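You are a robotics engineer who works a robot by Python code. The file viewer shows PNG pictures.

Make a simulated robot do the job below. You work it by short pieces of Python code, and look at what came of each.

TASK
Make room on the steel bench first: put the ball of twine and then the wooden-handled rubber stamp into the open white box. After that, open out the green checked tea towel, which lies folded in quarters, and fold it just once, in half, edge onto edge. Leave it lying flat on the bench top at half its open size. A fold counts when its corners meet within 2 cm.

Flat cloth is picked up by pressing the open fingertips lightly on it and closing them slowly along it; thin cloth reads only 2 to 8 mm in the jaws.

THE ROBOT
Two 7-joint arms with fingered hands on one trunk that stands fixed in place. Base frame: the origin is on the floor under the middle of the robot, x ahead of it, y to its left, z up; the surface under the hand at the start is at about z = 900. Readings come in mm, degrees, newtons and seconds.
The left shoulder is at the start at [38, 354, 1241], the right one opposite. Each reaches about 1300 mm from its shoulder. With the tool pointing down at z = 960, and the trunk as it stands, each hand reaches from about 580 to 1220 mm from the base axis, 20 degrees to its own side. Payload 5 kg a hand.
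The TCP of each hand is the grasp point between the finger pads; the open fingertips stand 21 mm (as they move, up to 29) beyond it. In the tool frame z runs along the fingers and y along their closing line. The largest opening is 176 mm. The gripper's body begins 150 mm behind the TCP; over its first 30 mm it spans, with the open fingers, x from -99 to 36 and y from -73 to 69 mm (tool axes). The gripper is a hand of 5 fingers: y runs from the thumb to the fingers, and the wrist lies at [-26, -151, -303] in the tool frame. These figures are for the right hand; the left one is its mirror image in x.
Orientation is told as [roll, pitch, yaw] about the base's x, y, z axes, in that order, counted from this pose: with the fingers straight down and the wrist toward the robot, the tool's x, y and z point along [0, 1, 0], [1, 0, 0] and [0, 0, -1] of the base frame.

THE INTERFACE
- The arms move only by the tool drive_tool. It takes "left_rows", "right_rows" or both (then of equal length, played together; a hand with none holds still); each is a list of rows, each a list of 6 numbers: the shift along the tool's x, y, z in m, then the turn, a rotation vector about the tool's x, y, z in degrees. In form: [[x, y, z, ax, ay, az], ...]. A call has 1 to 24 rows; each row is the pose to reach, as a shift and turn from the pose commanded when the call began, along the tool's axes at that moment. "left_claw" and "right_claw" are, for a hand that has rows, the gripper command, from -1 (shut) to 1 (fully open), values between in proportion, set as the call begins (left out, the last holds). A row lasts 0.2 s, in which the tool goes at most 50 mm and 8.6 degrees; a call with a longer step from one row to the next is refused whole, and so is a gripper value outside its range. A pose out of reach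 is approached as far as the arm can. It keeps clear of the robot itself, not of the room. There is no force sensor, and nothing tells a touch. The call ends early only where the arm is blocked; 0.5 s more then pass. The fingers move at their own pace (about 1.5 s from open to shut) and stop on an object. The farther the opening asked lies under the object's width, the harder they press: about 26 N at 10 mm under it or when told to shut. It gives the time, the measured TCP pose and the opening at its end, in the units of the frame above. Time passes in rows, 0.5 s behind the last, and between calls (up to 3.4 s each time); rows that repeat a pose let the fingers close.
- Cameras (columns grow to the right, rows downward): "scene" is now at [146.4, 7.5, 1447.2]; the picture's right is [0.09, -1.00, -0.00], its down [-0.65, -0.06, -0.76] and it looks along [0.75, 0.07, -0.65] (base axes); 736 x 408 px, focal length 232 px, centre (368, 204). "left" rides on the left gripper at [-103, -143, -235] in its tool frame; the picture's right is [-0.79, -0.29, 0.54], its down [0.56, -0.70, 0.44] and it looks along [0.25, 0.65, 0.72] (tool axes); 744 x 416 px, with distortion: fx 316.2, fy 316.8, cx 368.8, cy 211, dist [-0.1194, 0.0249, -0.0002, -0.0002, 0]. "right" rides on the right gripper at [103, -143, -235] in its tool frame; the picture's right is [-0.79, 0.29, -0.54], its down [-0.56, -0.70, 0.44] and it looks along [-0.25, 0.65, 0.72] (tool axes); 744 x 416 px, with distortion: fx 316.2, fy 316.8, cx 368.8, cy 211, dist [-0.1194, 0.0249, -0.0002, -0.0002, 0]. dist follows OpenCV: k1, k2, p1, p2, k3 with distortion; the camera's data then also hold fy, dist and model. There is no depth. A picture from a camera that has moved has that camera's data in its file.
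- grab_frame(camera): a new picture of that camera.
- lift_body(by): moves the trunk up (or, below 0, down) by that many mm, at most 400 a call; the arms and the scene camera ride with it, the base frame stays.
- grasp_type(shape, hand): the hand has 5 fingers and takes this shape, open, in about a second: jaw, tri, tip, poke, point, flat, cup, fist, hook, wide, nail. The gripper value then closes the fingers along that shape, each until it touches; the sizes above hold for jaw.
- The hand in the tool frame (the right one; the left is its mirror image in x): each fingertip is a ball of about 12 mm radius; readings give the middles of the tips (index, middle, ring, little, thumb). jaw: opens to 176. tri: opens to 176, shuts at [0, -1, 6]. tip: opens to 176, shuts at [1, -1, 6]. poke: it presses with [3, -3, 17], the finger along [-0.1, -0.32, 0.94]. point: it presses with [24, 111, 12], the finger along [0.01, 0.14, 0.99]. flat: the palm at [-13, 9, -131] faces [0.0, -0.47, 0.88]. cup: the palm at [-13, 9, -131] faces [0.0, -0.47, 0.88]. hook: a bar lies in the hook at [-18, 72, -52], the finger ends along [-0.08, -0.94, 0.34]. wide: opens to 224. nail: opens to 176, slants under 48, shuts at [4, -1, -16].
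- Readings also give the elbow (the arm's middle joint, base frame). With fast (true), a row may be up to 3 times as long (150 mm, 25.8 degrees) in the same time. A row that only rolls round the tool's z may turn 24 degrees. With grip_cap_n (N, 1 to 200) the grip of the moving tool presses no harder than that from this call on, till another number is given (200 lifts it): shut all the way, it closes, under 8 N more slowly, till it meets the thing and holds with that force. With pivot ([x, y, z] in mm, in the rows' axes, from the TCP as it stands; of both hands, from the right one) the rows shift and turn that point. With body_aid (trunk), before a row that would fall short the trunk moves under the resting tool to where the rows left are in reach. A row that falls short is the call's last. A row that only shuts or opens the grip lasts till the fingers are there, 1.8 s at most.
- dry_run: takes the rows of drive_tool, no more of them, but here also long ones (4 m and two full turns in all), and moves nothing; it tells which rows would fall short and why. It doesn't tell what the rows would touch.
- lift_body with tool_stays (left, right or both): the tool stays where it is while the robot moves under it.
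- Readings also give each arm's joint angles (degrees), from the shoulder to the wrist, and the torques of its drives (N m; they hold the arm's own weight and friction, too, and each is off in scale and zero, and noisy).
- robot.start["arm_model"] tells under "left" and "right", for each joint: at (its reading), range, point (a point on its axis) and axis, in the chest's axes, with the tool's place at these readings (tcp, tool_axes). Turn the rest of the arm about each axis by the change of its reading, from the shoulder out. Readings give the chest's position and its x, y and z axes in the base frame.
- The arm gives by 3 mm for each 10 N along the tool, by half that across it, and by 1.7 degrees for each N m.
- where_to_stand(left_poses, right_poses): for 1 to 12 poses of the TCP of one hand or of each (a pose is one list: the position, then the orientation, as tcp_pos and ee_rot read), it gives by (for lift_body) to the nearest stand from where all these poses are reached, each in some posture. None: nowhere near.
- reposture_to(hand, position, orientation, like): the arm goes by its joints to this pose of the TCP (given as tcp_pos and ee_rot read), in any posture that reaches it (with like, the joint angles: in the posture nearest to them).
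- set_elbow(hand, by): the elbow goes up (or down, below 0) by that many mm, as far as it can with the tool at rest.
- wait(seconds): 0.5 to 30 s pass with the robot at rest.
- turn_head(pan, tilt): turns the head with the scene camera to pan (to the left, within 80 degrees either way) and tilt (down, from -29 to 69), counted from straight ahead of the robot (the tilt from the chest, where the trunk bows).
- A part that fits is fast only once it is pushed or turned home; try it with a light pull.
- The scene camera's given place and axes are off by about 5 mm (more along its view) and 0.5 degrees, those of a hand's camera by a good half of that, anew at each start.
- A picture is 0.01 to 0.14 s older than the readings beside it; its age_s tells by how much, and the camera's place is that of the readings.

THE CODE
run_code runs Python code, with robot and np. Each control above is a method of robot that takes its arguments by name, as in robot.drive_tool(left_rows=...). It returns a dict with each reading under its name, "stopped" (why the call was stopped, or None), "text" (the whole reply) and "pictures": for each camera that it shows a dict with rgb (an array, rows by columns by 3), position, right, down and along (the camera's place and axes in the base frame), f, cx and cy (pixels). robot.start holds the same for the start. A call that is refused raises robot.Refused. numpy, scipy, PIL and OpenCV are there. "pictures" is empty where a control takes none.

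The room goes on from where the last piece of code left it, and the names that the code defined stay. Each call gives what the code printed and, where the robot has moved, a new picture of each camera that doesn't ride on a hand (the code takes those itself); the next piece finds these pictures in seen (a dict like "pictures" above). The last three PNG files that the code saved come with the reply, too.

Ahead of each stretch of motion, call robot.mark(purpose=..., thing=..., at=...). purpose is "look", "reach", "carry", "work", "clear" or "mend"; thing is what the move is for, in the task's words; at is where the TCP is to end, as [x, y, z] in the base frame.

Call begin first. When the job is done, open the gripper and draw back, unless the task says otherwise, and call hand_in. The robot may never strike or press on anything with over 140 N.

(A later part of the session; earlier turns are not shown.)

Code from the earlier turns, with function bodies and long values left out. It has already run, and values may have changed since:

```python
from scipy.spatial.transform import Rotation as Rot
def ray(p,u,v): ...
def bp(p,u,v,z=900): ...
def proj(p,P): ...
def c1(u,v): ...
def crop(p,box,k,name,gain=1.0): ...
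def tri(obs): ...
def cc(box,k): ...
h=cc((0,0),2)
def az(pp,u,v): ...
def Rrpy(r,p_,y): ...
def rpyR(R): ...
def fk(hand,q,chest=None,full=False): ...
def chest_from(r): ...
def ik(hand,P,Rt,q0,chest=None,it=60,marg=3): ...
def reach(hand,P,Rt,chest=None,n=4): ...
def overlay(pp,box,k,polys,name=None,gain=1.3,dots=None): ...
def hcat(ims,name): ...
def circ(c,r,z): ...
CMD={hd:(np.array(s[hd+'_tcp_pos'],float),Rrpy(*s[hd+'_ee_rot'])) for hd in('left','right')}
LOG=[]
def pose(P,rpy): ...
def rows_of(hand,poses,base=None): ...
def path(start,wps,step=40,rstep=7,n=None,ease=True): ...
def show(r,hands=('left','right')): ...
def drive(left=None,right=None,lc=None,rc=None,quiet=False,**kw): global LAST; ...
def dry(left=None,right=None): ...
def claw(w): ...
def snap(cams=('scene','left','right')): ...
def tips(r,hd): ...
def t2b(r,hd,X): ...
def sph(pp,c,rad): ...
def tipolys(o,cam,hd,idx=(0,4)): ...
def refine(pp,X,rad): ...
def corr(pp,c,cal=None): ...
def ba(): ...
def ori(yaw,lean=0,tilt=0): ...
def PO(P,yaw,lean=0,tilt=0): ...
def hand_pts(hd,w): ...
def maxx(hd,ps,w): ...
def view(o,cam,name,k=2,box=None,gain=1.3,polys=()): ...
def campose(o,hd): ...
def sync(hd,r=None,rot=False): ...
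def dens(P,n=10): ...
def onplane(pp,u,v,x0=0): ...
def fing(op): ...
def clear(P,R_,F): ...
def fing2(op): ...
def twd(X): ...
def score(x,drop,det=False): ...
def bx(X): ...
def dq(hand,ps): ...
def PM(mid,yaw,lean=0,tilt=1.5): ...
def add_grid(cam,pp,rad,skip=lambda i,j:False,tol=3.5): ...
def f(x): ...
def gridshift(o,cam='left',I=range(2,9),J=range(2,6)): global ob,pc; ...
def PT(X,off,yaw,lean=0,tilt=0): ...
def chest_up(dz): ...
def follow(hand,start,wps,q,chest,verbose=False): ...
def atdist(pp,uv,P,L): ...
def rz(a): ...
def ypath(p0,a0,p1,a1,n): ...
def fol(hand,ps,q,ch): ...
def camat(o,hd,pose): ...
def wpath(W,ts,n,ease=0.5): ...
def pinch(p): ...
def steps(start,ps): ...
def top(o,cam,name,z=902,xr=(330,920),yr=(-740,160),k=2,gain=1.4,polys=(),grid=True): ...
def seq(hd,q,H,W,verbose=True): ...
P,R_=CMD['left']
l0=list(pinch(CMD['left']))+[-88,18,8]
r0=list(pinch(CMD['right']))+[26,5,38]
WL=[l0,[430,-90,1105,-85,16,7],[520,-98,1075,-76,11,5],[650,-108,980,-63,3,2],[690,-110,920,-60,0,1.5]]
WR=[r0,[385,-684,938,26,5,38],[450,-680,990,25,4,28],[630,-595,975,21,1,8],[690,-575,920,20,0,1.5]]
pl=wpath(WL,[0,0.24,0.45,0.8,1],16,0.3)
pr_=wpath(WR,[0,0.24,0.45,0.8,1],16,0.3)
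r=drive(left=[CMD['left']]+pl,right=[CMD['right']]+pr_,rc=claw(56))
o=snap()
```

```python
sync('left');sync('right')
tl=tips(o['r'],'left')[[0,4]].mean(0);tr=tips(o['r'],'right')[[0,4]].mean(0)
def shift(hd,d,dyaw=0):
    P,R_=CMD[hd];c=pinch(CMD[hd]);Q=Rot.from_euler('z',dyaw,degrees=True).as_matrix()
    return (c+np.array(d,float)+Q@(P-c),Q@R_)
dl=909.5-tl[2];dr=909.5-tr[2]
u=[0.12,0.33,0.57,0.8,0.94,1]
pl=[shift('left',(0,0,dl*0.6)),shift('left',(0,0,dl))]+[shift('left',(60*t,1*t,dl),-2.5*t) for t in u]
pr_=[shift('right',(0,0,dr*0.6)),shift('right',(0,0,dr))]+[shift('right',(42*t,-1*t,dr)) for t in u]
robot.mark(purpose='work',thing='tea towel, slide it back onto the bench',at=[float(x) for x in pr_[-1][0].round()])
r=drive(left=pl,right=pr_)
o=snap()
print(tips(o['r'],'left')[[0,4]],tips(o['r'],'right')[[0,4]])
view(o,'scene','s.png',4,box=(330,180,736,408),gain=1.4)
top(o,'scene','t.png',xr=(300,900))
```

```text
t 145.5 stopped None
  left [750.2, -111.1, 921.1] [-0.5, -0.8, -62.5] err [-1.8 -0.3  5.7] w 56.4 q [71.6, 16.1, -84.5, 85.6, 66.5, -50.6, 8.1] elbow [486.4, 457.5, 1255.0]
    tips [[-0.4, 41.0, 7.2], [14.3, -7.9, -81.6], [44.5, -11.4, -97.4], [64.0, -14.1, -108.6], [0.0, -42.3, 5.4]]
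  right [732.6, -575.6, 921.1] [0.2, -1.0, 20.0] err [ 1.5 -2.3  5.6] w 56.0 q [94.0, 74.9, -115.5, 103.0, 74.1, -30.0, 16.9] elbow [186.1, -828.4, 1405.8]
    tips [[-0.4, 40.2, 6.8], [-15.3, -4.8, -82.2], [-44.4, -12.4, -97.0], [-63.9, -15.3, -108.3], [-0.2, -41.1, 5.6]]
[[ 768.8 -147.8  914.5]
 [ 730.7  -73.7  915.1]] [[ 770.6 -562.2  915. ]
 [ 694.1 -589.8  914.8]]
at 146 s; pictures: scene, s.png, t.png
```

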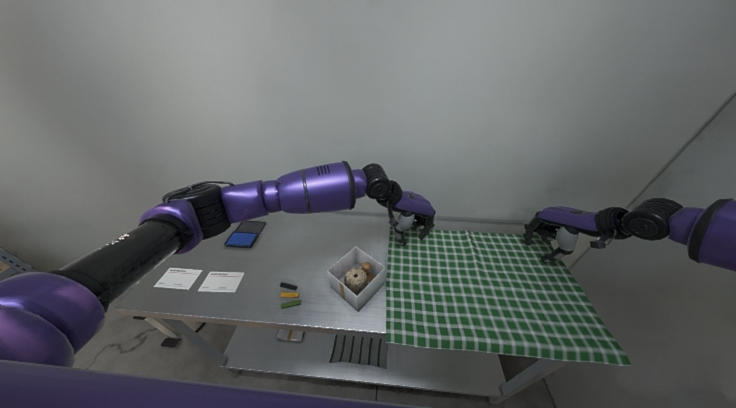

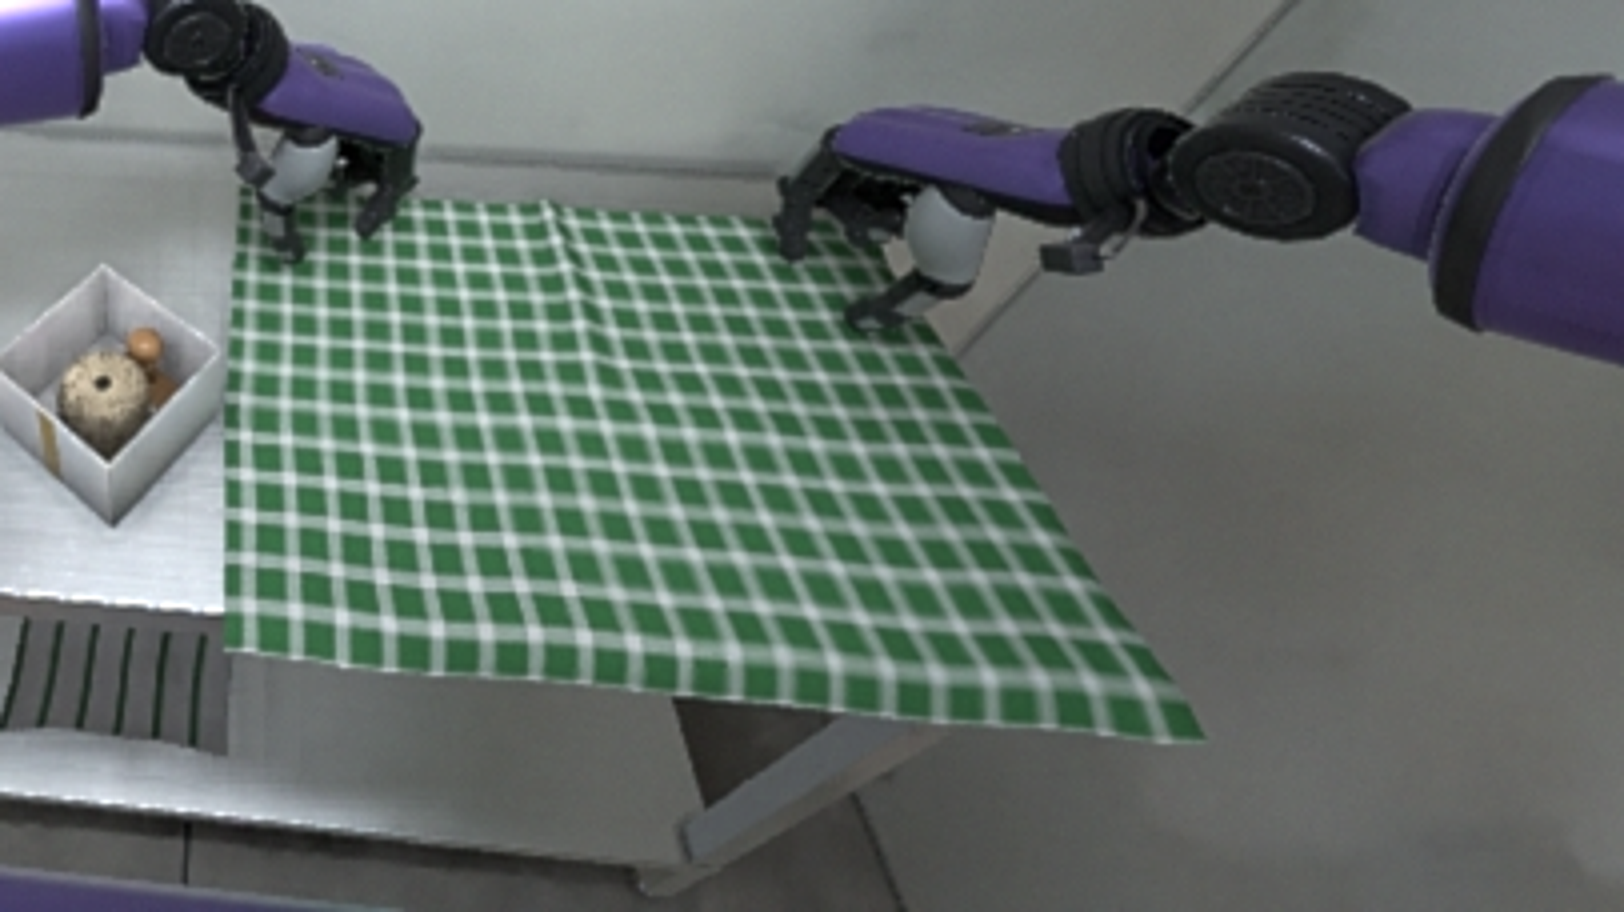

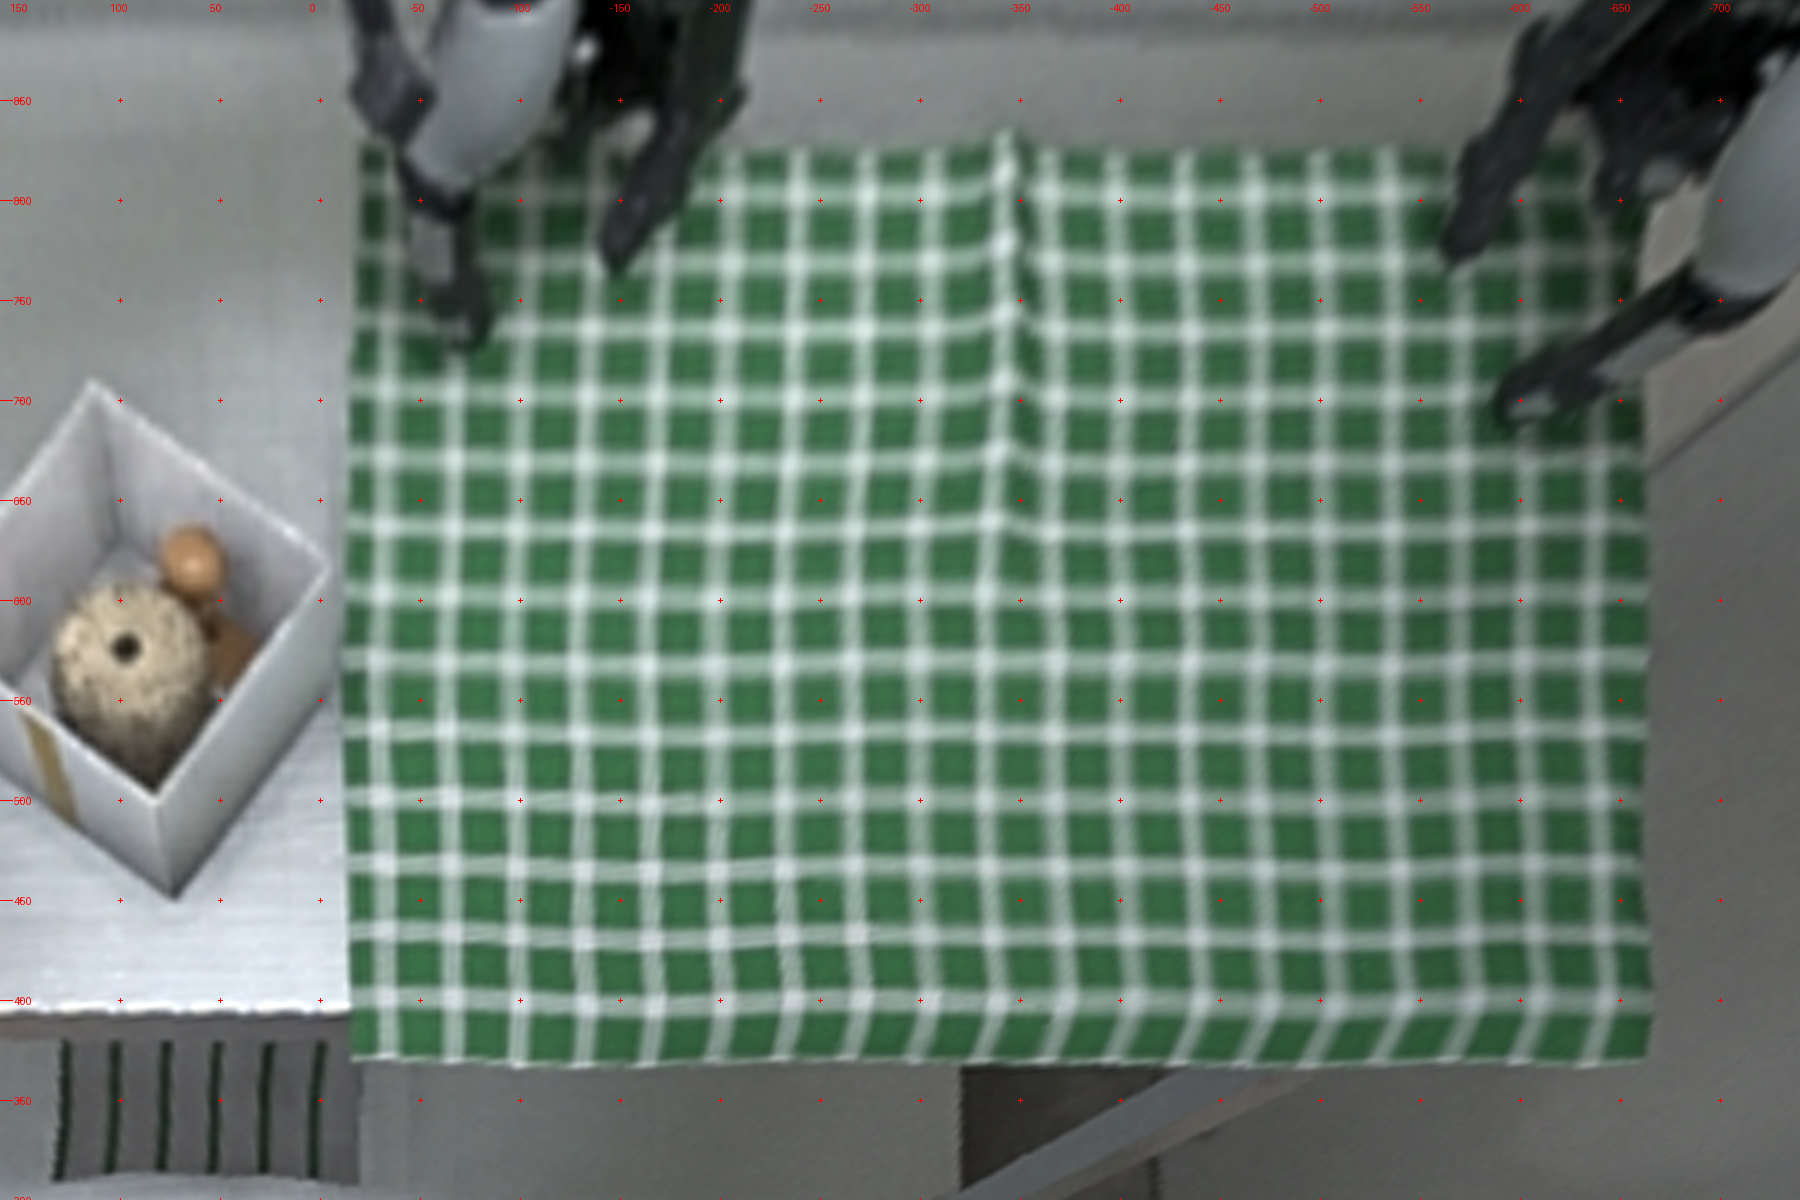

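```python
POPEN=o
def hand_cloud(hd,w):
    # rough spheres (centre, radius) of the hand in 'tip' shape, left-hand axes
    S=[((0,w/2+12,7),12),((-5,w/2+27,-15),13),((-12,w/2+38,-45),14),((-18,w/2+38,-80),16),((-20,55,-115),22),
       ((0,-w/2-14,5),14),((0,-w/2-24,-25),17),((-5,-w/2-45,-70),22),((-10,-70,-120),32),((0,-90,-180),45),((20,-125,-250),48),((26,-151,-303),55),
       ((15,-7,-83),12),((44,-12,-97),12),((64,-14,-109),12),((20,45,-65),14),((50,42,-75),14),((82,36,-88),14),((87,50,-120),18),((80,0,-150),22),((78,-50,-175),24),((-103,-143,-235),22)]
    X=np.array([s[0] for s in S],float);rr=np.array([s[1] for s in S],float)
    return (X if hd=='left' else X*[-1,1,1]),rr
BX=np.array([[450,70],[553,-5],[633,103],[525,175.]])
def dbox(X):
    e=np.roll(BX,-1,0)-BX;out=[]
    for p in X:
        t=np.clip(((p[:2]-BX)*e).sum(1)/(e*e).sum(1),0,1);d=np.linalg.norm(BX+t[:,None]*e-p[:2],axis=1).min()
        cr_=e[:,0]*(p[1]-BX[:,1])-e[:,1]*(p[0]-BX[:,0])
        if (cr_>0).all() or (cr_<0).all(): d=0
        out.append(np.hypot(d,max(p[2]-997,0)))
    return np.array(out)
def dtab(X): return np.sqrt(np.maximum(396-X[:,0],0)**2+np.maximum(-652-X[:,1],0)**2+np.maximum(X[:,2]-902,0)**2)
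def clear(hd,ps,w):
    X0,rr=hand_cloud(hd,w);out=[]
    for P,R_ in ps:
        X=P+X0@R_.T;b=dbox(X)-rr;t=dtab(X)-rr;out.append((round(b.min()),int(b.argmin()),round(t.min()),int(t.argmin()),round(902-(X[:,0]+rr).max())))
    return out
def midfor(X,off,a_): 
    p=PT(X,off,*a_);return list(pinch(p))+list(a_)
aL=(-65,12,50);aR=(22,5,50);W0=32;TH=(0,-30,5)
l0=list(pinch(CMD['left']))+[-62.5,0,1.5];r0=list(pinch(CMD['right']))+[20,0,1.5]
lpre=midfor((348,0,880),TH,aL);rpre=midfor((338,-664,876),TH,aR)
WL=[l0,[l0[0]-8,l0[1]+5,945,-62,0,3],[570,-92,1005,-63,5,22],[405,-48,985,-65,10,42],[362,-25,945,-65,12,48],lpre]
WR=[r0,[r0[0]-8,r0[1],945,20,0,3],[560,-610,985,21,2,22],[405,-645,970,22,4,42],[360,-655,938,22,5,48],rpre]
ts=[0,0.09,0.42,0.74,0.88,1]
pl=wpath(WL,ts,18,0.25);pr_=wpath(WR,ts,18,0.25)
print(np.round(lpre),np.round(rpre),steps(CMD['left'],pl),steps(CMD['right'],pr_))
print(clear('left',pl,W0));print([c[2] for c in clear('right',pr_,W0)])
lg=PT((378,-31,878),TH,*aL);rg=PT((378,-651,874),TH,*aR)
print(clear('left',[lg],W0),clear('right',[rg],W0))
print(robot.dry_run(left_rows=rows_of('left',pl+[lg]),right_rows=rows_of('right',pr_+[rg]))['text'][:700])
```

```text
[357. -18. 902. -65.  12.  50.] [ 356. -656.  898.   22.    5.   50.] (np.float64(40.3), np.float64(4.3)) (np.float64(38.0), np.float64(4.2))
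[(126, 8, 13, 5, 36), (125, 8, 29, 5, 43), (117, 8, 42, 5, 59), (101, 7, 55, 5, 87), (76, 7, 66, 5, 127), (51, 7, 74, 5, 172), (39, 6, 79, 5, 218), (34, 6, 78, 5, 259), (45, 6, 75, 5, 300), (52, 7, 70, 5, 341), (58, 7, 64, 5, 381), (71, 7, 57, 5, 417), (74, 14, 50, 5, 445), (76, 17, 41, 5, 472), (67, 17, 36, 5, 491), (58, 17, 33, 5, 498), (53, 17, 33, 5, 501), (50, 17, 26, 0, 502)]
[14, 29, 38, 47, 53, 58, 60, 58, 56, 51, 46, 41, 37, 38, 44, 40, 27, 16]
[(37, 17, 4, 5, 472)] [(634, 0, 3, 0, 476)]
every row is in reach
left fingertips at the last pose, as now bent (base frame): [[396.0, -73.0, 934.0], [351.0, 16.0, 956.0], [366.0, 44.0, 965.0], [375.0, 64.0, 974.0], [373.0, -23.0, 872.0]]
right fingertips at the last pose, as now bent (base frame): [[422.0, -636.0, 926.0], [341.0, -693.0, 946.0], [340.0, -726.0, 949.0], [339.0, -749.0, 953.0], [373.0, -656.0, 865.0]]
at 146 s; pictures: scene
```

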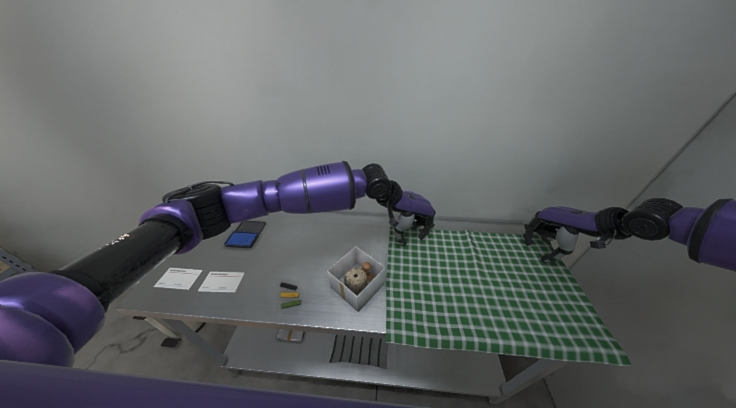

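```python
sm=[shift('left',(0,2.5,0),0.5),shift('left',(0,5,0),1)]
l0=list(pinch(sm[-1]))+[-61.5,0,1.5]
WL=[l0,[l0[0]-4,l0[1],945,-62,0,3],[570,-102,1008,-63,5,22],[405,-52,988,-65,10,42],[362,-25,945,-65,12,48],lpre]
WR=[r0,[r0[0]-4,r0[1],945,20,0,3],[560,-610,985,21,2,22],[405,-645,972,22,4,42],[360,-655,940,22,5,48],rpre]
pl=wpath(WL,ts,18,0.25);pr_=wpath(WR,ts,18,0.25)
print(min(c[0] for c in clear('left',pl,56)),[pinch(p).round().tolist() for p in pl[:3]])
robot.mark(purpose='reach',thing='tea towel, its two near corners',at=[float(x) for x in lg[0].round()])
r=drive(left=sm+pl,right=[CMD['right']]*2+pr_)
o=snap()
print(tips(o['r'],'left')[[0,4]],tips(o['r'],'right')[[0,4]])
view(o,'scene','s.png',4,box=(300,180,736,408),gain=1.4)
view(o,'left','l.png',2,gain=1.3)
view(o,'right','r.png',2,gain=1.3)
```

```text
36 [[751.0, -106.0, 928.0], [748.0, -106.0, 946.0], [736.0, -105.0, 960.0]]
t 150.8 stopped None
  left [352.3, -12.9, 911.0] [11.8, -50.0, -65.0] err [-1.3  1.6  4.9] w 54.5 q [0.1, 48.8, -68.3, 132.8, -80.1, -18.7, 88.4] elbow [30.4, 708.4, 1056.1]
    tips [[-0.4, 41.0, 7.2], [14.3, -7.9, -81.6], [44.5, -11.4, -97.4], [64.0, -14.1, -108.6], [0.0, -42.3, 5.4]]
  right [353.0, -661.2, 901.8] [5.0, -50.5, 22.1] err [ 0.5 -2.6 -0.4] w 54.7 q [121.9, 147.8, -142.5, 104.3, 159.8, -52.4, -115.0] elbow [-315.3, -637.5, 1177.8]
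    tips [[-0.4, 40.2, 6.8], [-15.3, -4.8, -82.2], [-44.4, -12.4, -97.0], [-63.9, -15.3, -108.3], [0.4, -41.8, 4.7]]
[[366.7 -41.3 937.8]
 [343.5   8.5 875.2]] [[ 381.5 -649.4  928.5]
 [ 331.4 -669.1  866.6]]
at 151 s; pictures: scene, s.png, l.png, r.png
```

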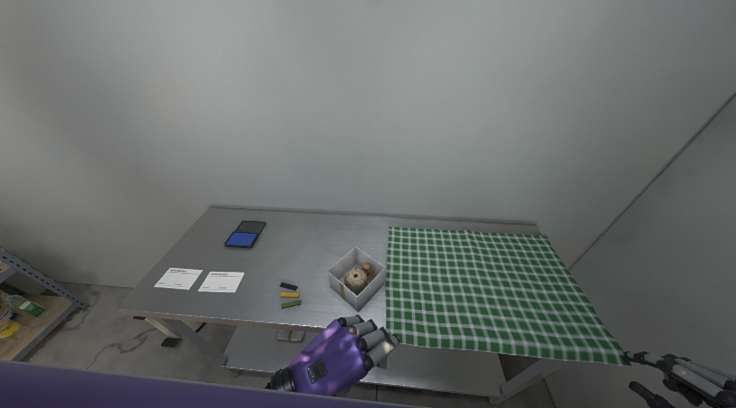

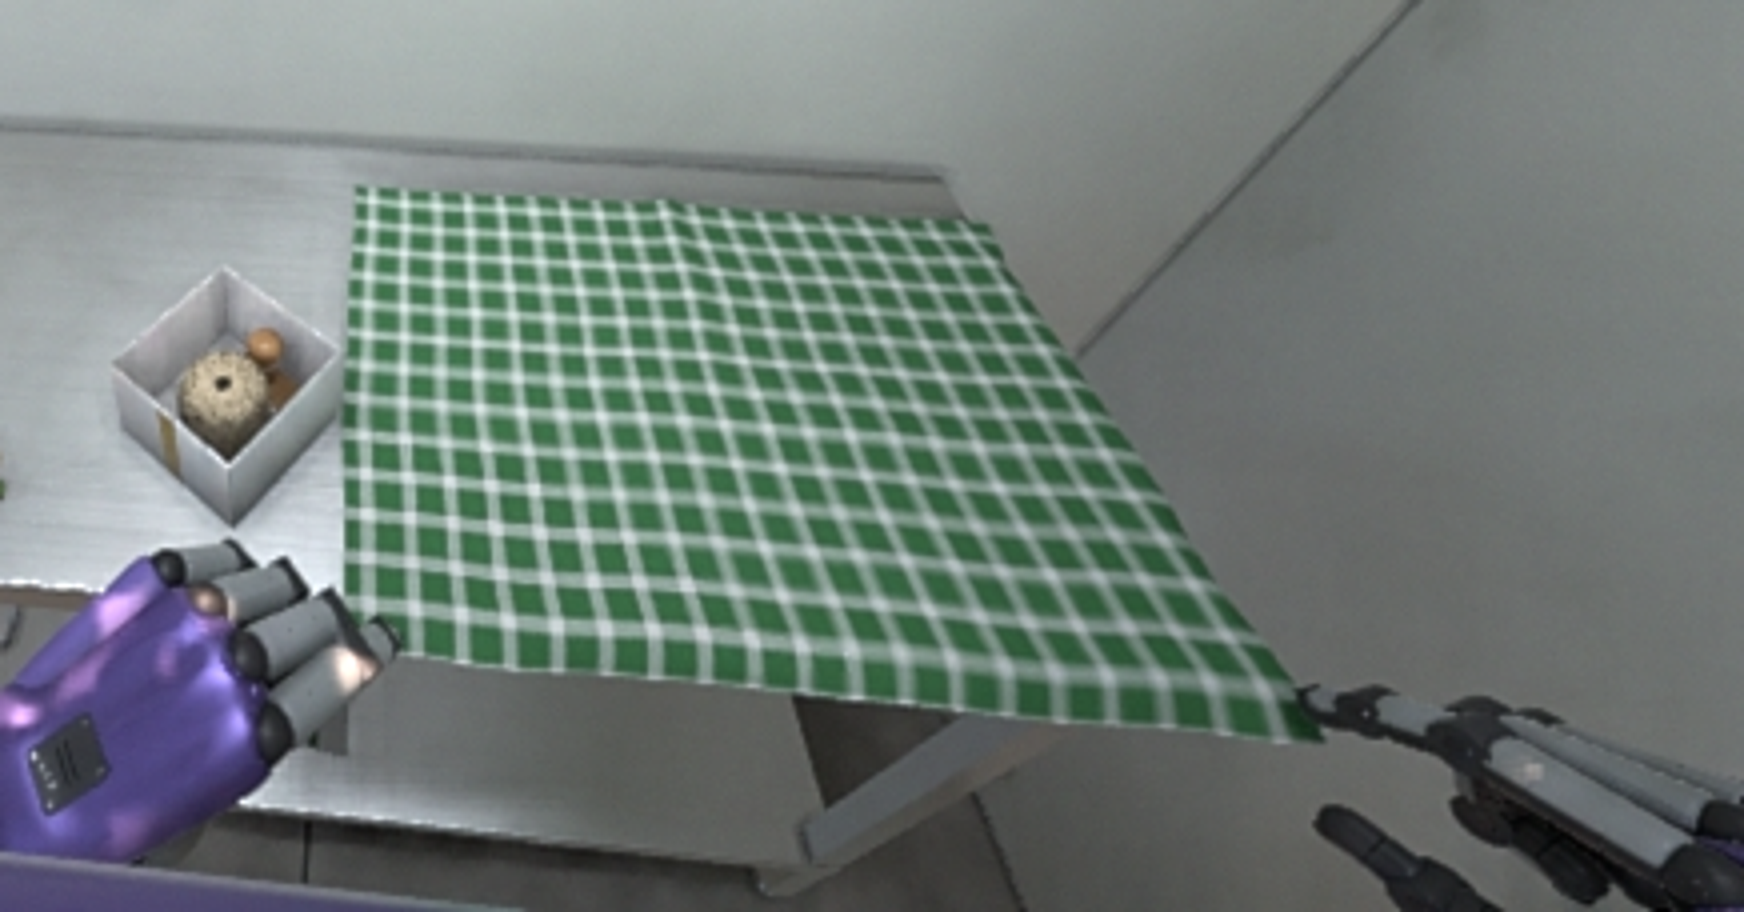

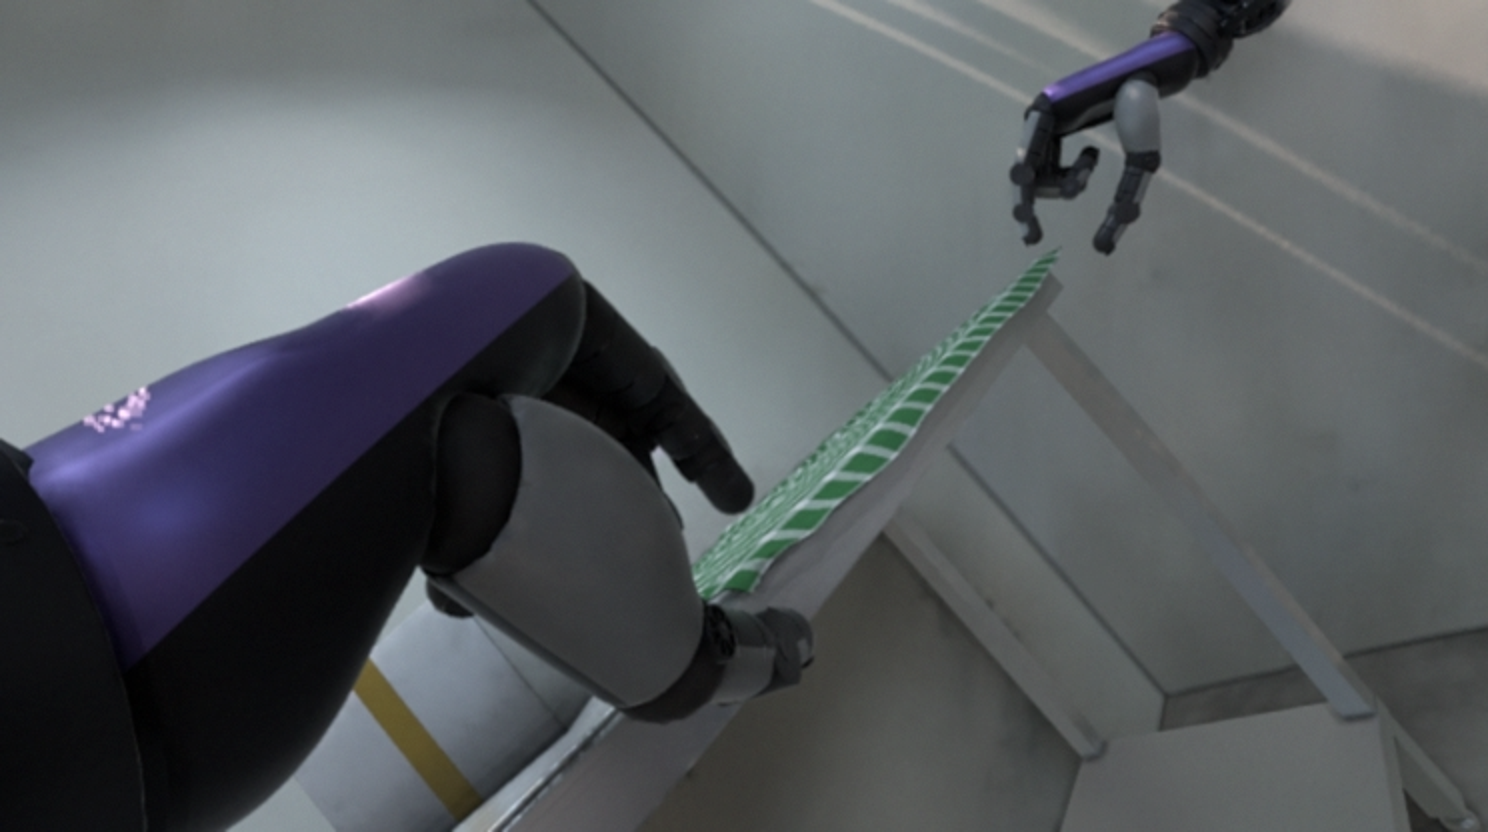

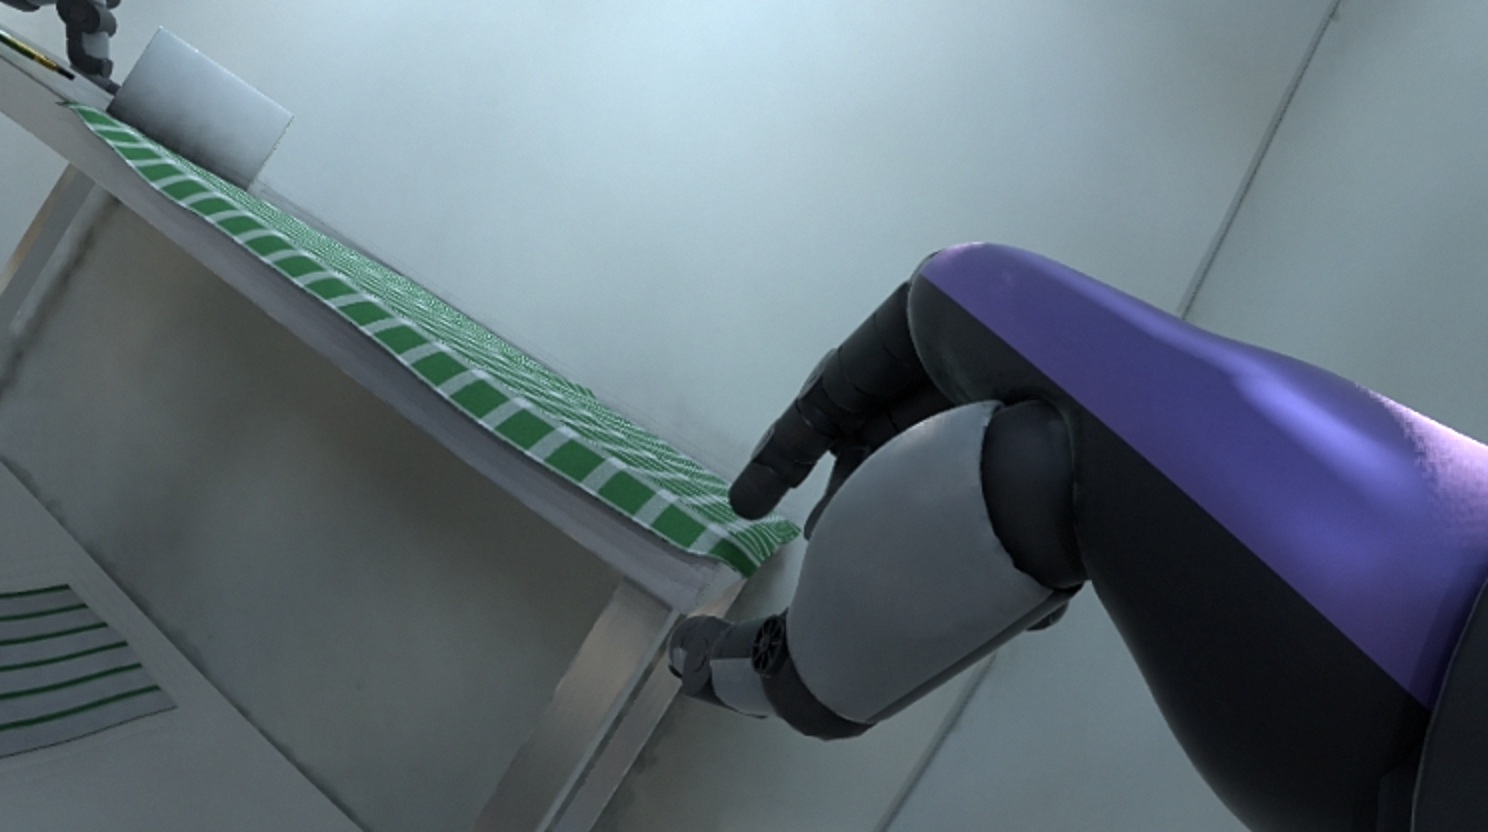

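```python
PG=o;sG=corr(o['scene'],'scene');lG=corr(o['left'],'left');rG=corr(o['right'],'right');b=cc((300,180),4)
print('NL',tri([(lG,*h(752,591)),(rG,*h(58,103))]))
sO=corr(POPEN['scene'],'scene');print('NL w/ earlier scene',tri([(lG,*h(752,591)),(sO,*cc((330,180),4)(224,650))]))
print('NR',tri([(rG,*h(750,577)),(sG,*b(1325,742))]),tri([(rG,*h(750,577)),(lG,*h(1060,247))]))
print('FL',bp(sG,*b(356,185),902),'FR',bp(sG,*b(989,223),902),bp(sG,*b(989,223),898))
print('bench corner low',tri([(rG,*h(686,616)),(lG,*h(1062,286))]))
edge=np.array([[396,y,900.] for y in range(-650,200,25)])
view(o,'left','l.png',12,box=(330,230,430,340),gain=2,polys=[(edge,'red')]+tipolys(o,'left','left',[0,4]))
view(o,'right','r.png',12,box=(320,235,420,345),gain=2,polys=[(edge,'red')]+tipolys(o,'right','right',[0,4]))
top(o,'scene','t.png',xr=(300,900))
```

```text
NL (array([378. , -17.8, 892.9]), [0.5, 0.5])
NL w/ earlier scene (array([373.9, -15.8, 892.8]), [0.5, 0.5])
NR (array([ 373.1, -669.4,  894.5]), [1.0, 1.0]) (array([ 373.9, -670. ,  895.4]), [0.3, 0.3])
FL [829.6 -15.9 902. ] FR [ 828.2 -668.9  902. ] [ 832.1 -672.7  898. ]
bench corner low (array([ 397.4, -651. ,  857.3]), [1.5, 1.5])
at 151 s; pictures: l.png, r.png, t.png
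```

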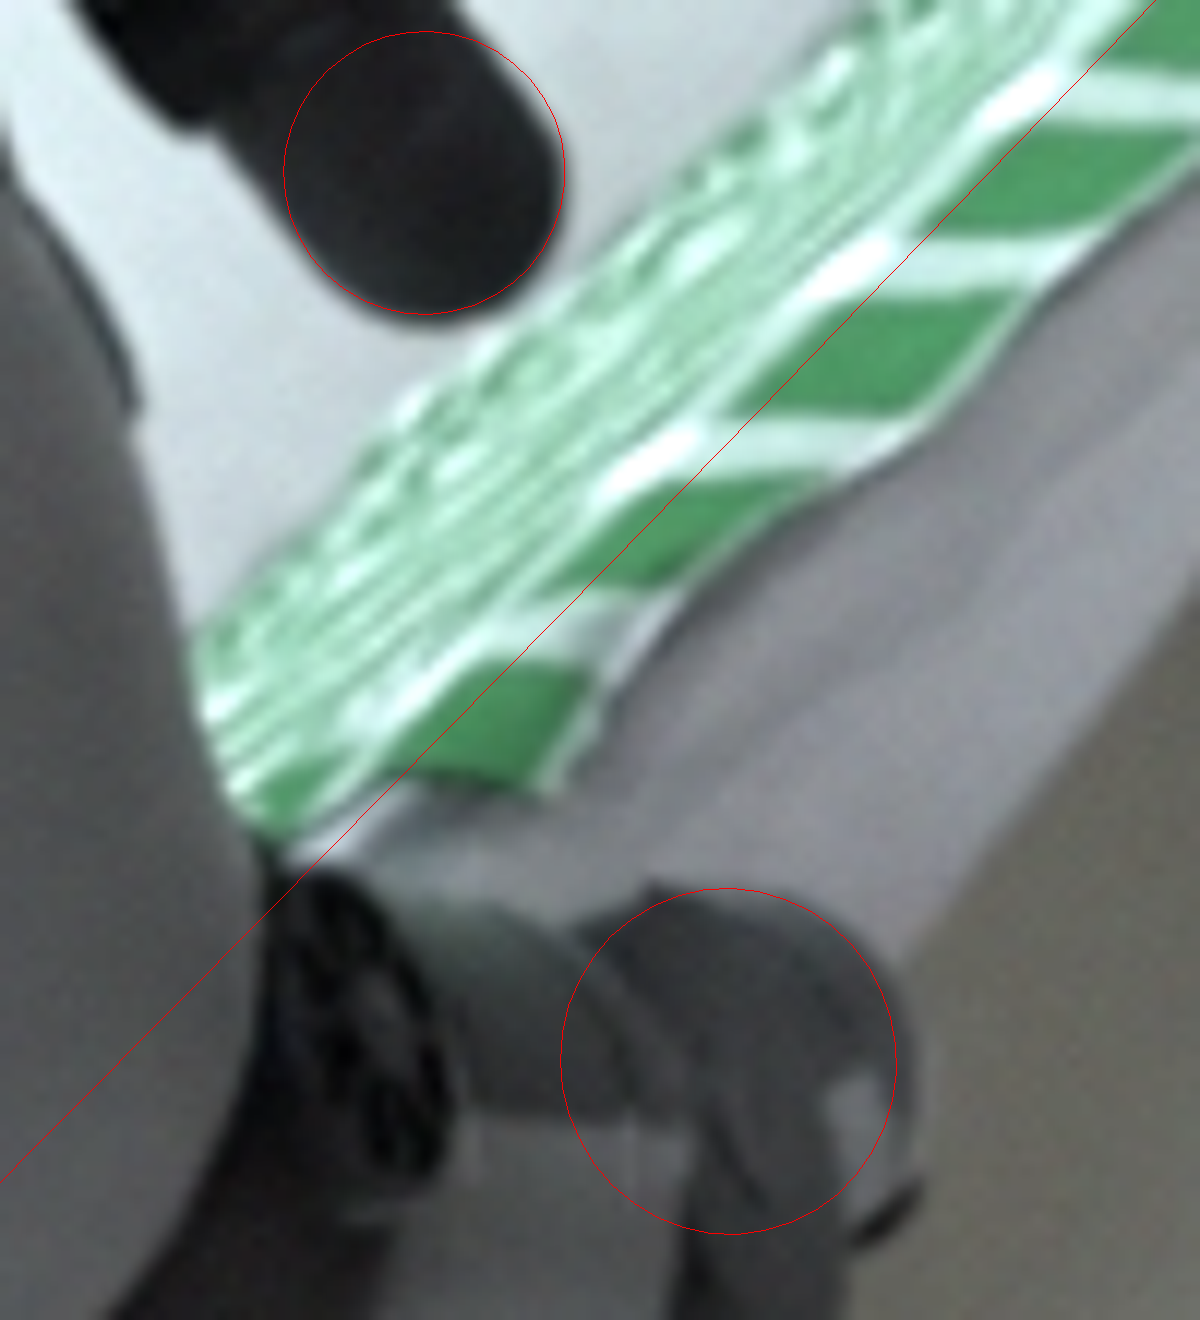

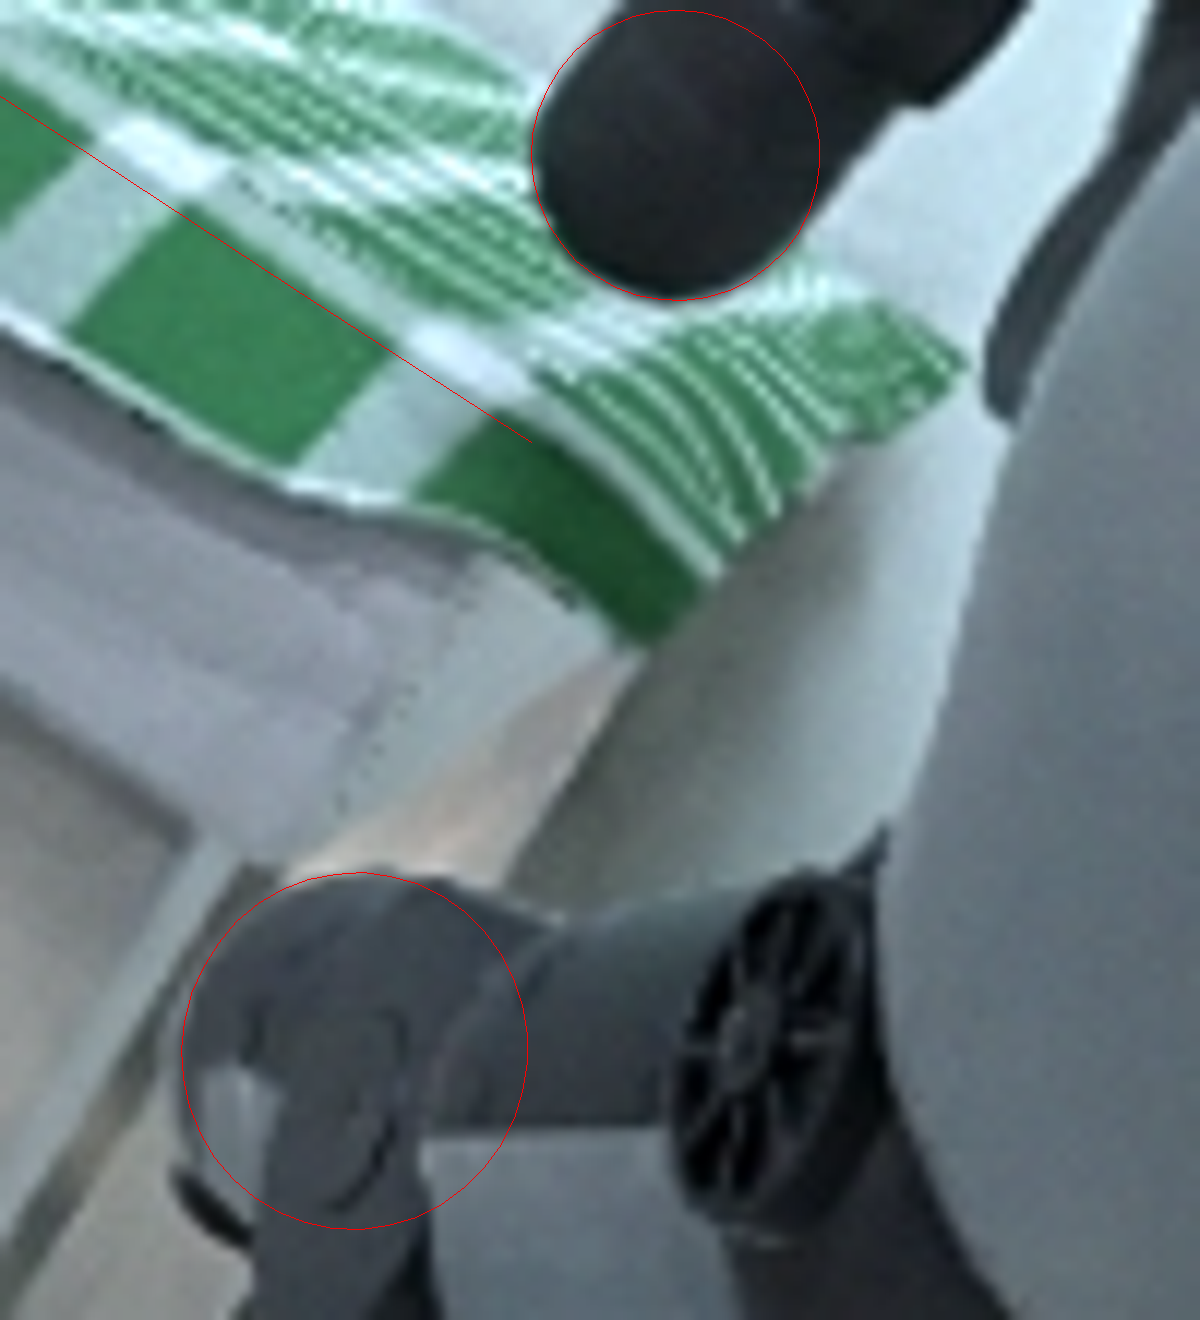

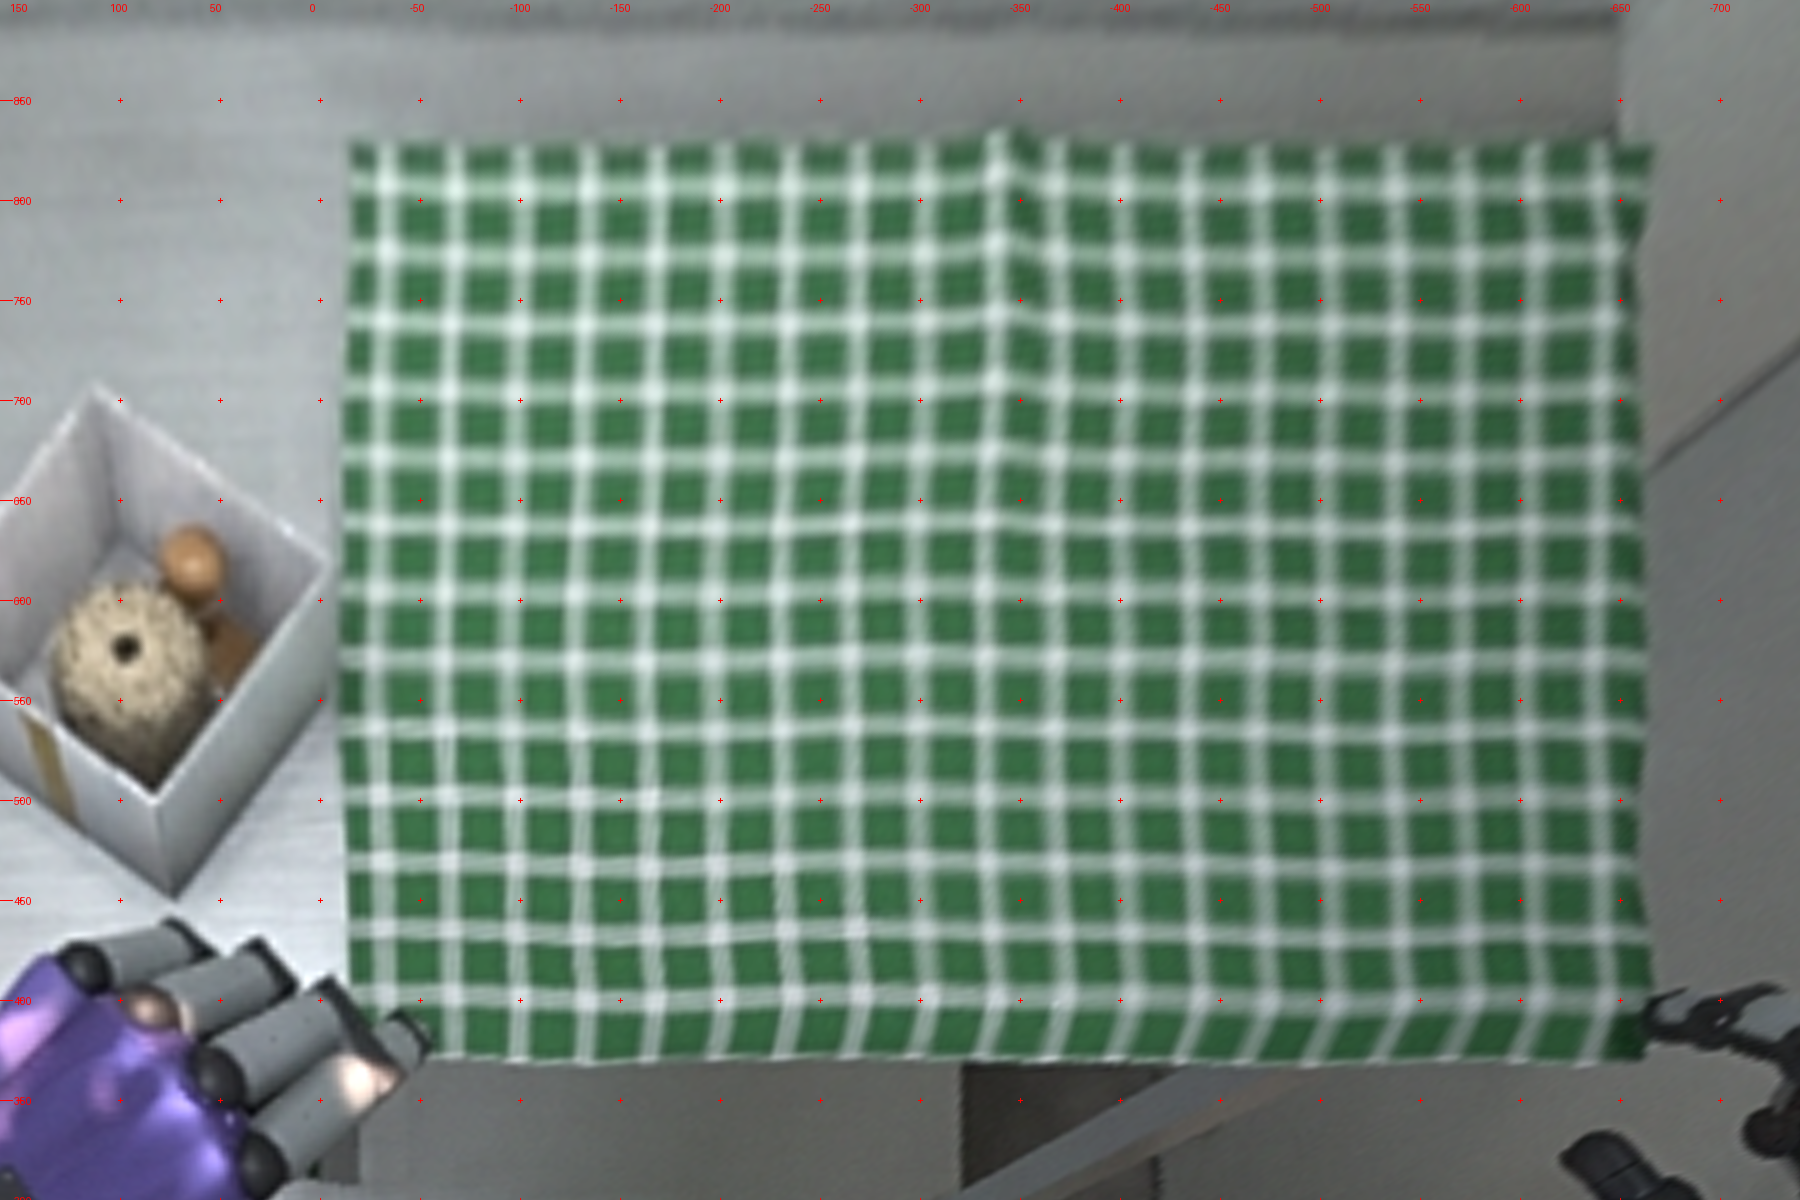

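```python
sync('left');sync('right')
lg=PT((381,-30,874),TH,*aL);lu=PT((381,-30,899),TH,*aL)
rg=PT((381,-653,874),TH,*aR);ru=PT((381,-653,899),TH,*aR)
def lin(a,b,us): return [(a[0]*(1-u)+b[0]*u,b[1]) for u in us]
pl=lin(CMD['left'],lg,[0.3,0.7,0.93])+lin(lg,lu,[0.05,0.45,0.85,1])
pr_=lin(CMD['right'],rg,[0.3,0.7,0.93])+lin(rg,ru,[0.05,0.45,0.85,1])
print(robot.dry_run(left_rows=rows_of('left',pl),right_rows=rows_of('right',pr_))['text'][:200])
robot.mark(purpose='reach',thing='tea towel, its two near corners',at=[float(x) for x in lu[0].round()])
r=drive(left=pl,right=pr_,lc=claw(32),rc=claw(32))
o=snap()
print(tips(o['r'],'left')[[0,4]],tips(o['r'],'right')[[0,4]])
view(o,'left','l.png',10,box=(320,220,430,340),gain=2,polys=tipolys(o,'left','left',[0,4]))
view(o,'right','r.png',10,box=(310,220,420,340),gain=2,polys=tipolys(o,'right','right',[0,4]))
hcat([view(o,'scene',None,10,box=(360,305,440,375),gain=1.6),view(o,'scene',None,10,box=(590,325,670,395),gain=1.6)],'s.png')
```

```text
every row is in reach
left fingertips at the last pose, as now bent (base frame): [[401.0, -73.0, 950.0], [355.0, 16.0, 972.0], [370.0, 44.0, 981.0], [380.0, 63.0, 990.0], [377.0, -24.0, 888.0]]
right
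t 152.8 stopped None
  left [387.0, -44.0, 923.7] [11.8, -49.8, -65.0] err [ 0.4  0.5 -1.4] w 30.2 q [8.2, 45.2, -72.1, 132.1, -64.3, -21.4, 76.2] elbow [83.1, 682.0, 1040.0]
    tips [[-1.0, 29.1, 7.3], [14.3, -7.9, -81.6], [44.5, -11.4, -97.4], [63.3, -14.2, -107.8], [-0.8, -29.5, 4.7]]
  right [395.9, -648.6, 925.2] [5.2, -50.3, 22.1] err [ 0.4 -1.   0. ] w 30.0 q [123.3, 145.4, -142.7, 107.9, 158.9, -46.9, -111.8] elbow [-295.6, -654.5, 1173.2]
    tips [[1.3, 27.5, 6.3], [-14.6, -6.8, -82.1], [-42.8, -12.6, -96.8], [-64.5, -14.6, -108.3], [0.0, -30.3, 6.4]]
[[397.8 -65.9 941.2]
 [380.7 -30.  898.1]] [[ 415.9 -638.5  942.4]
 [ 382.3 -653.5  897.8]]
at 153 s; pictures: scene, l.png, r.png, s.png
```

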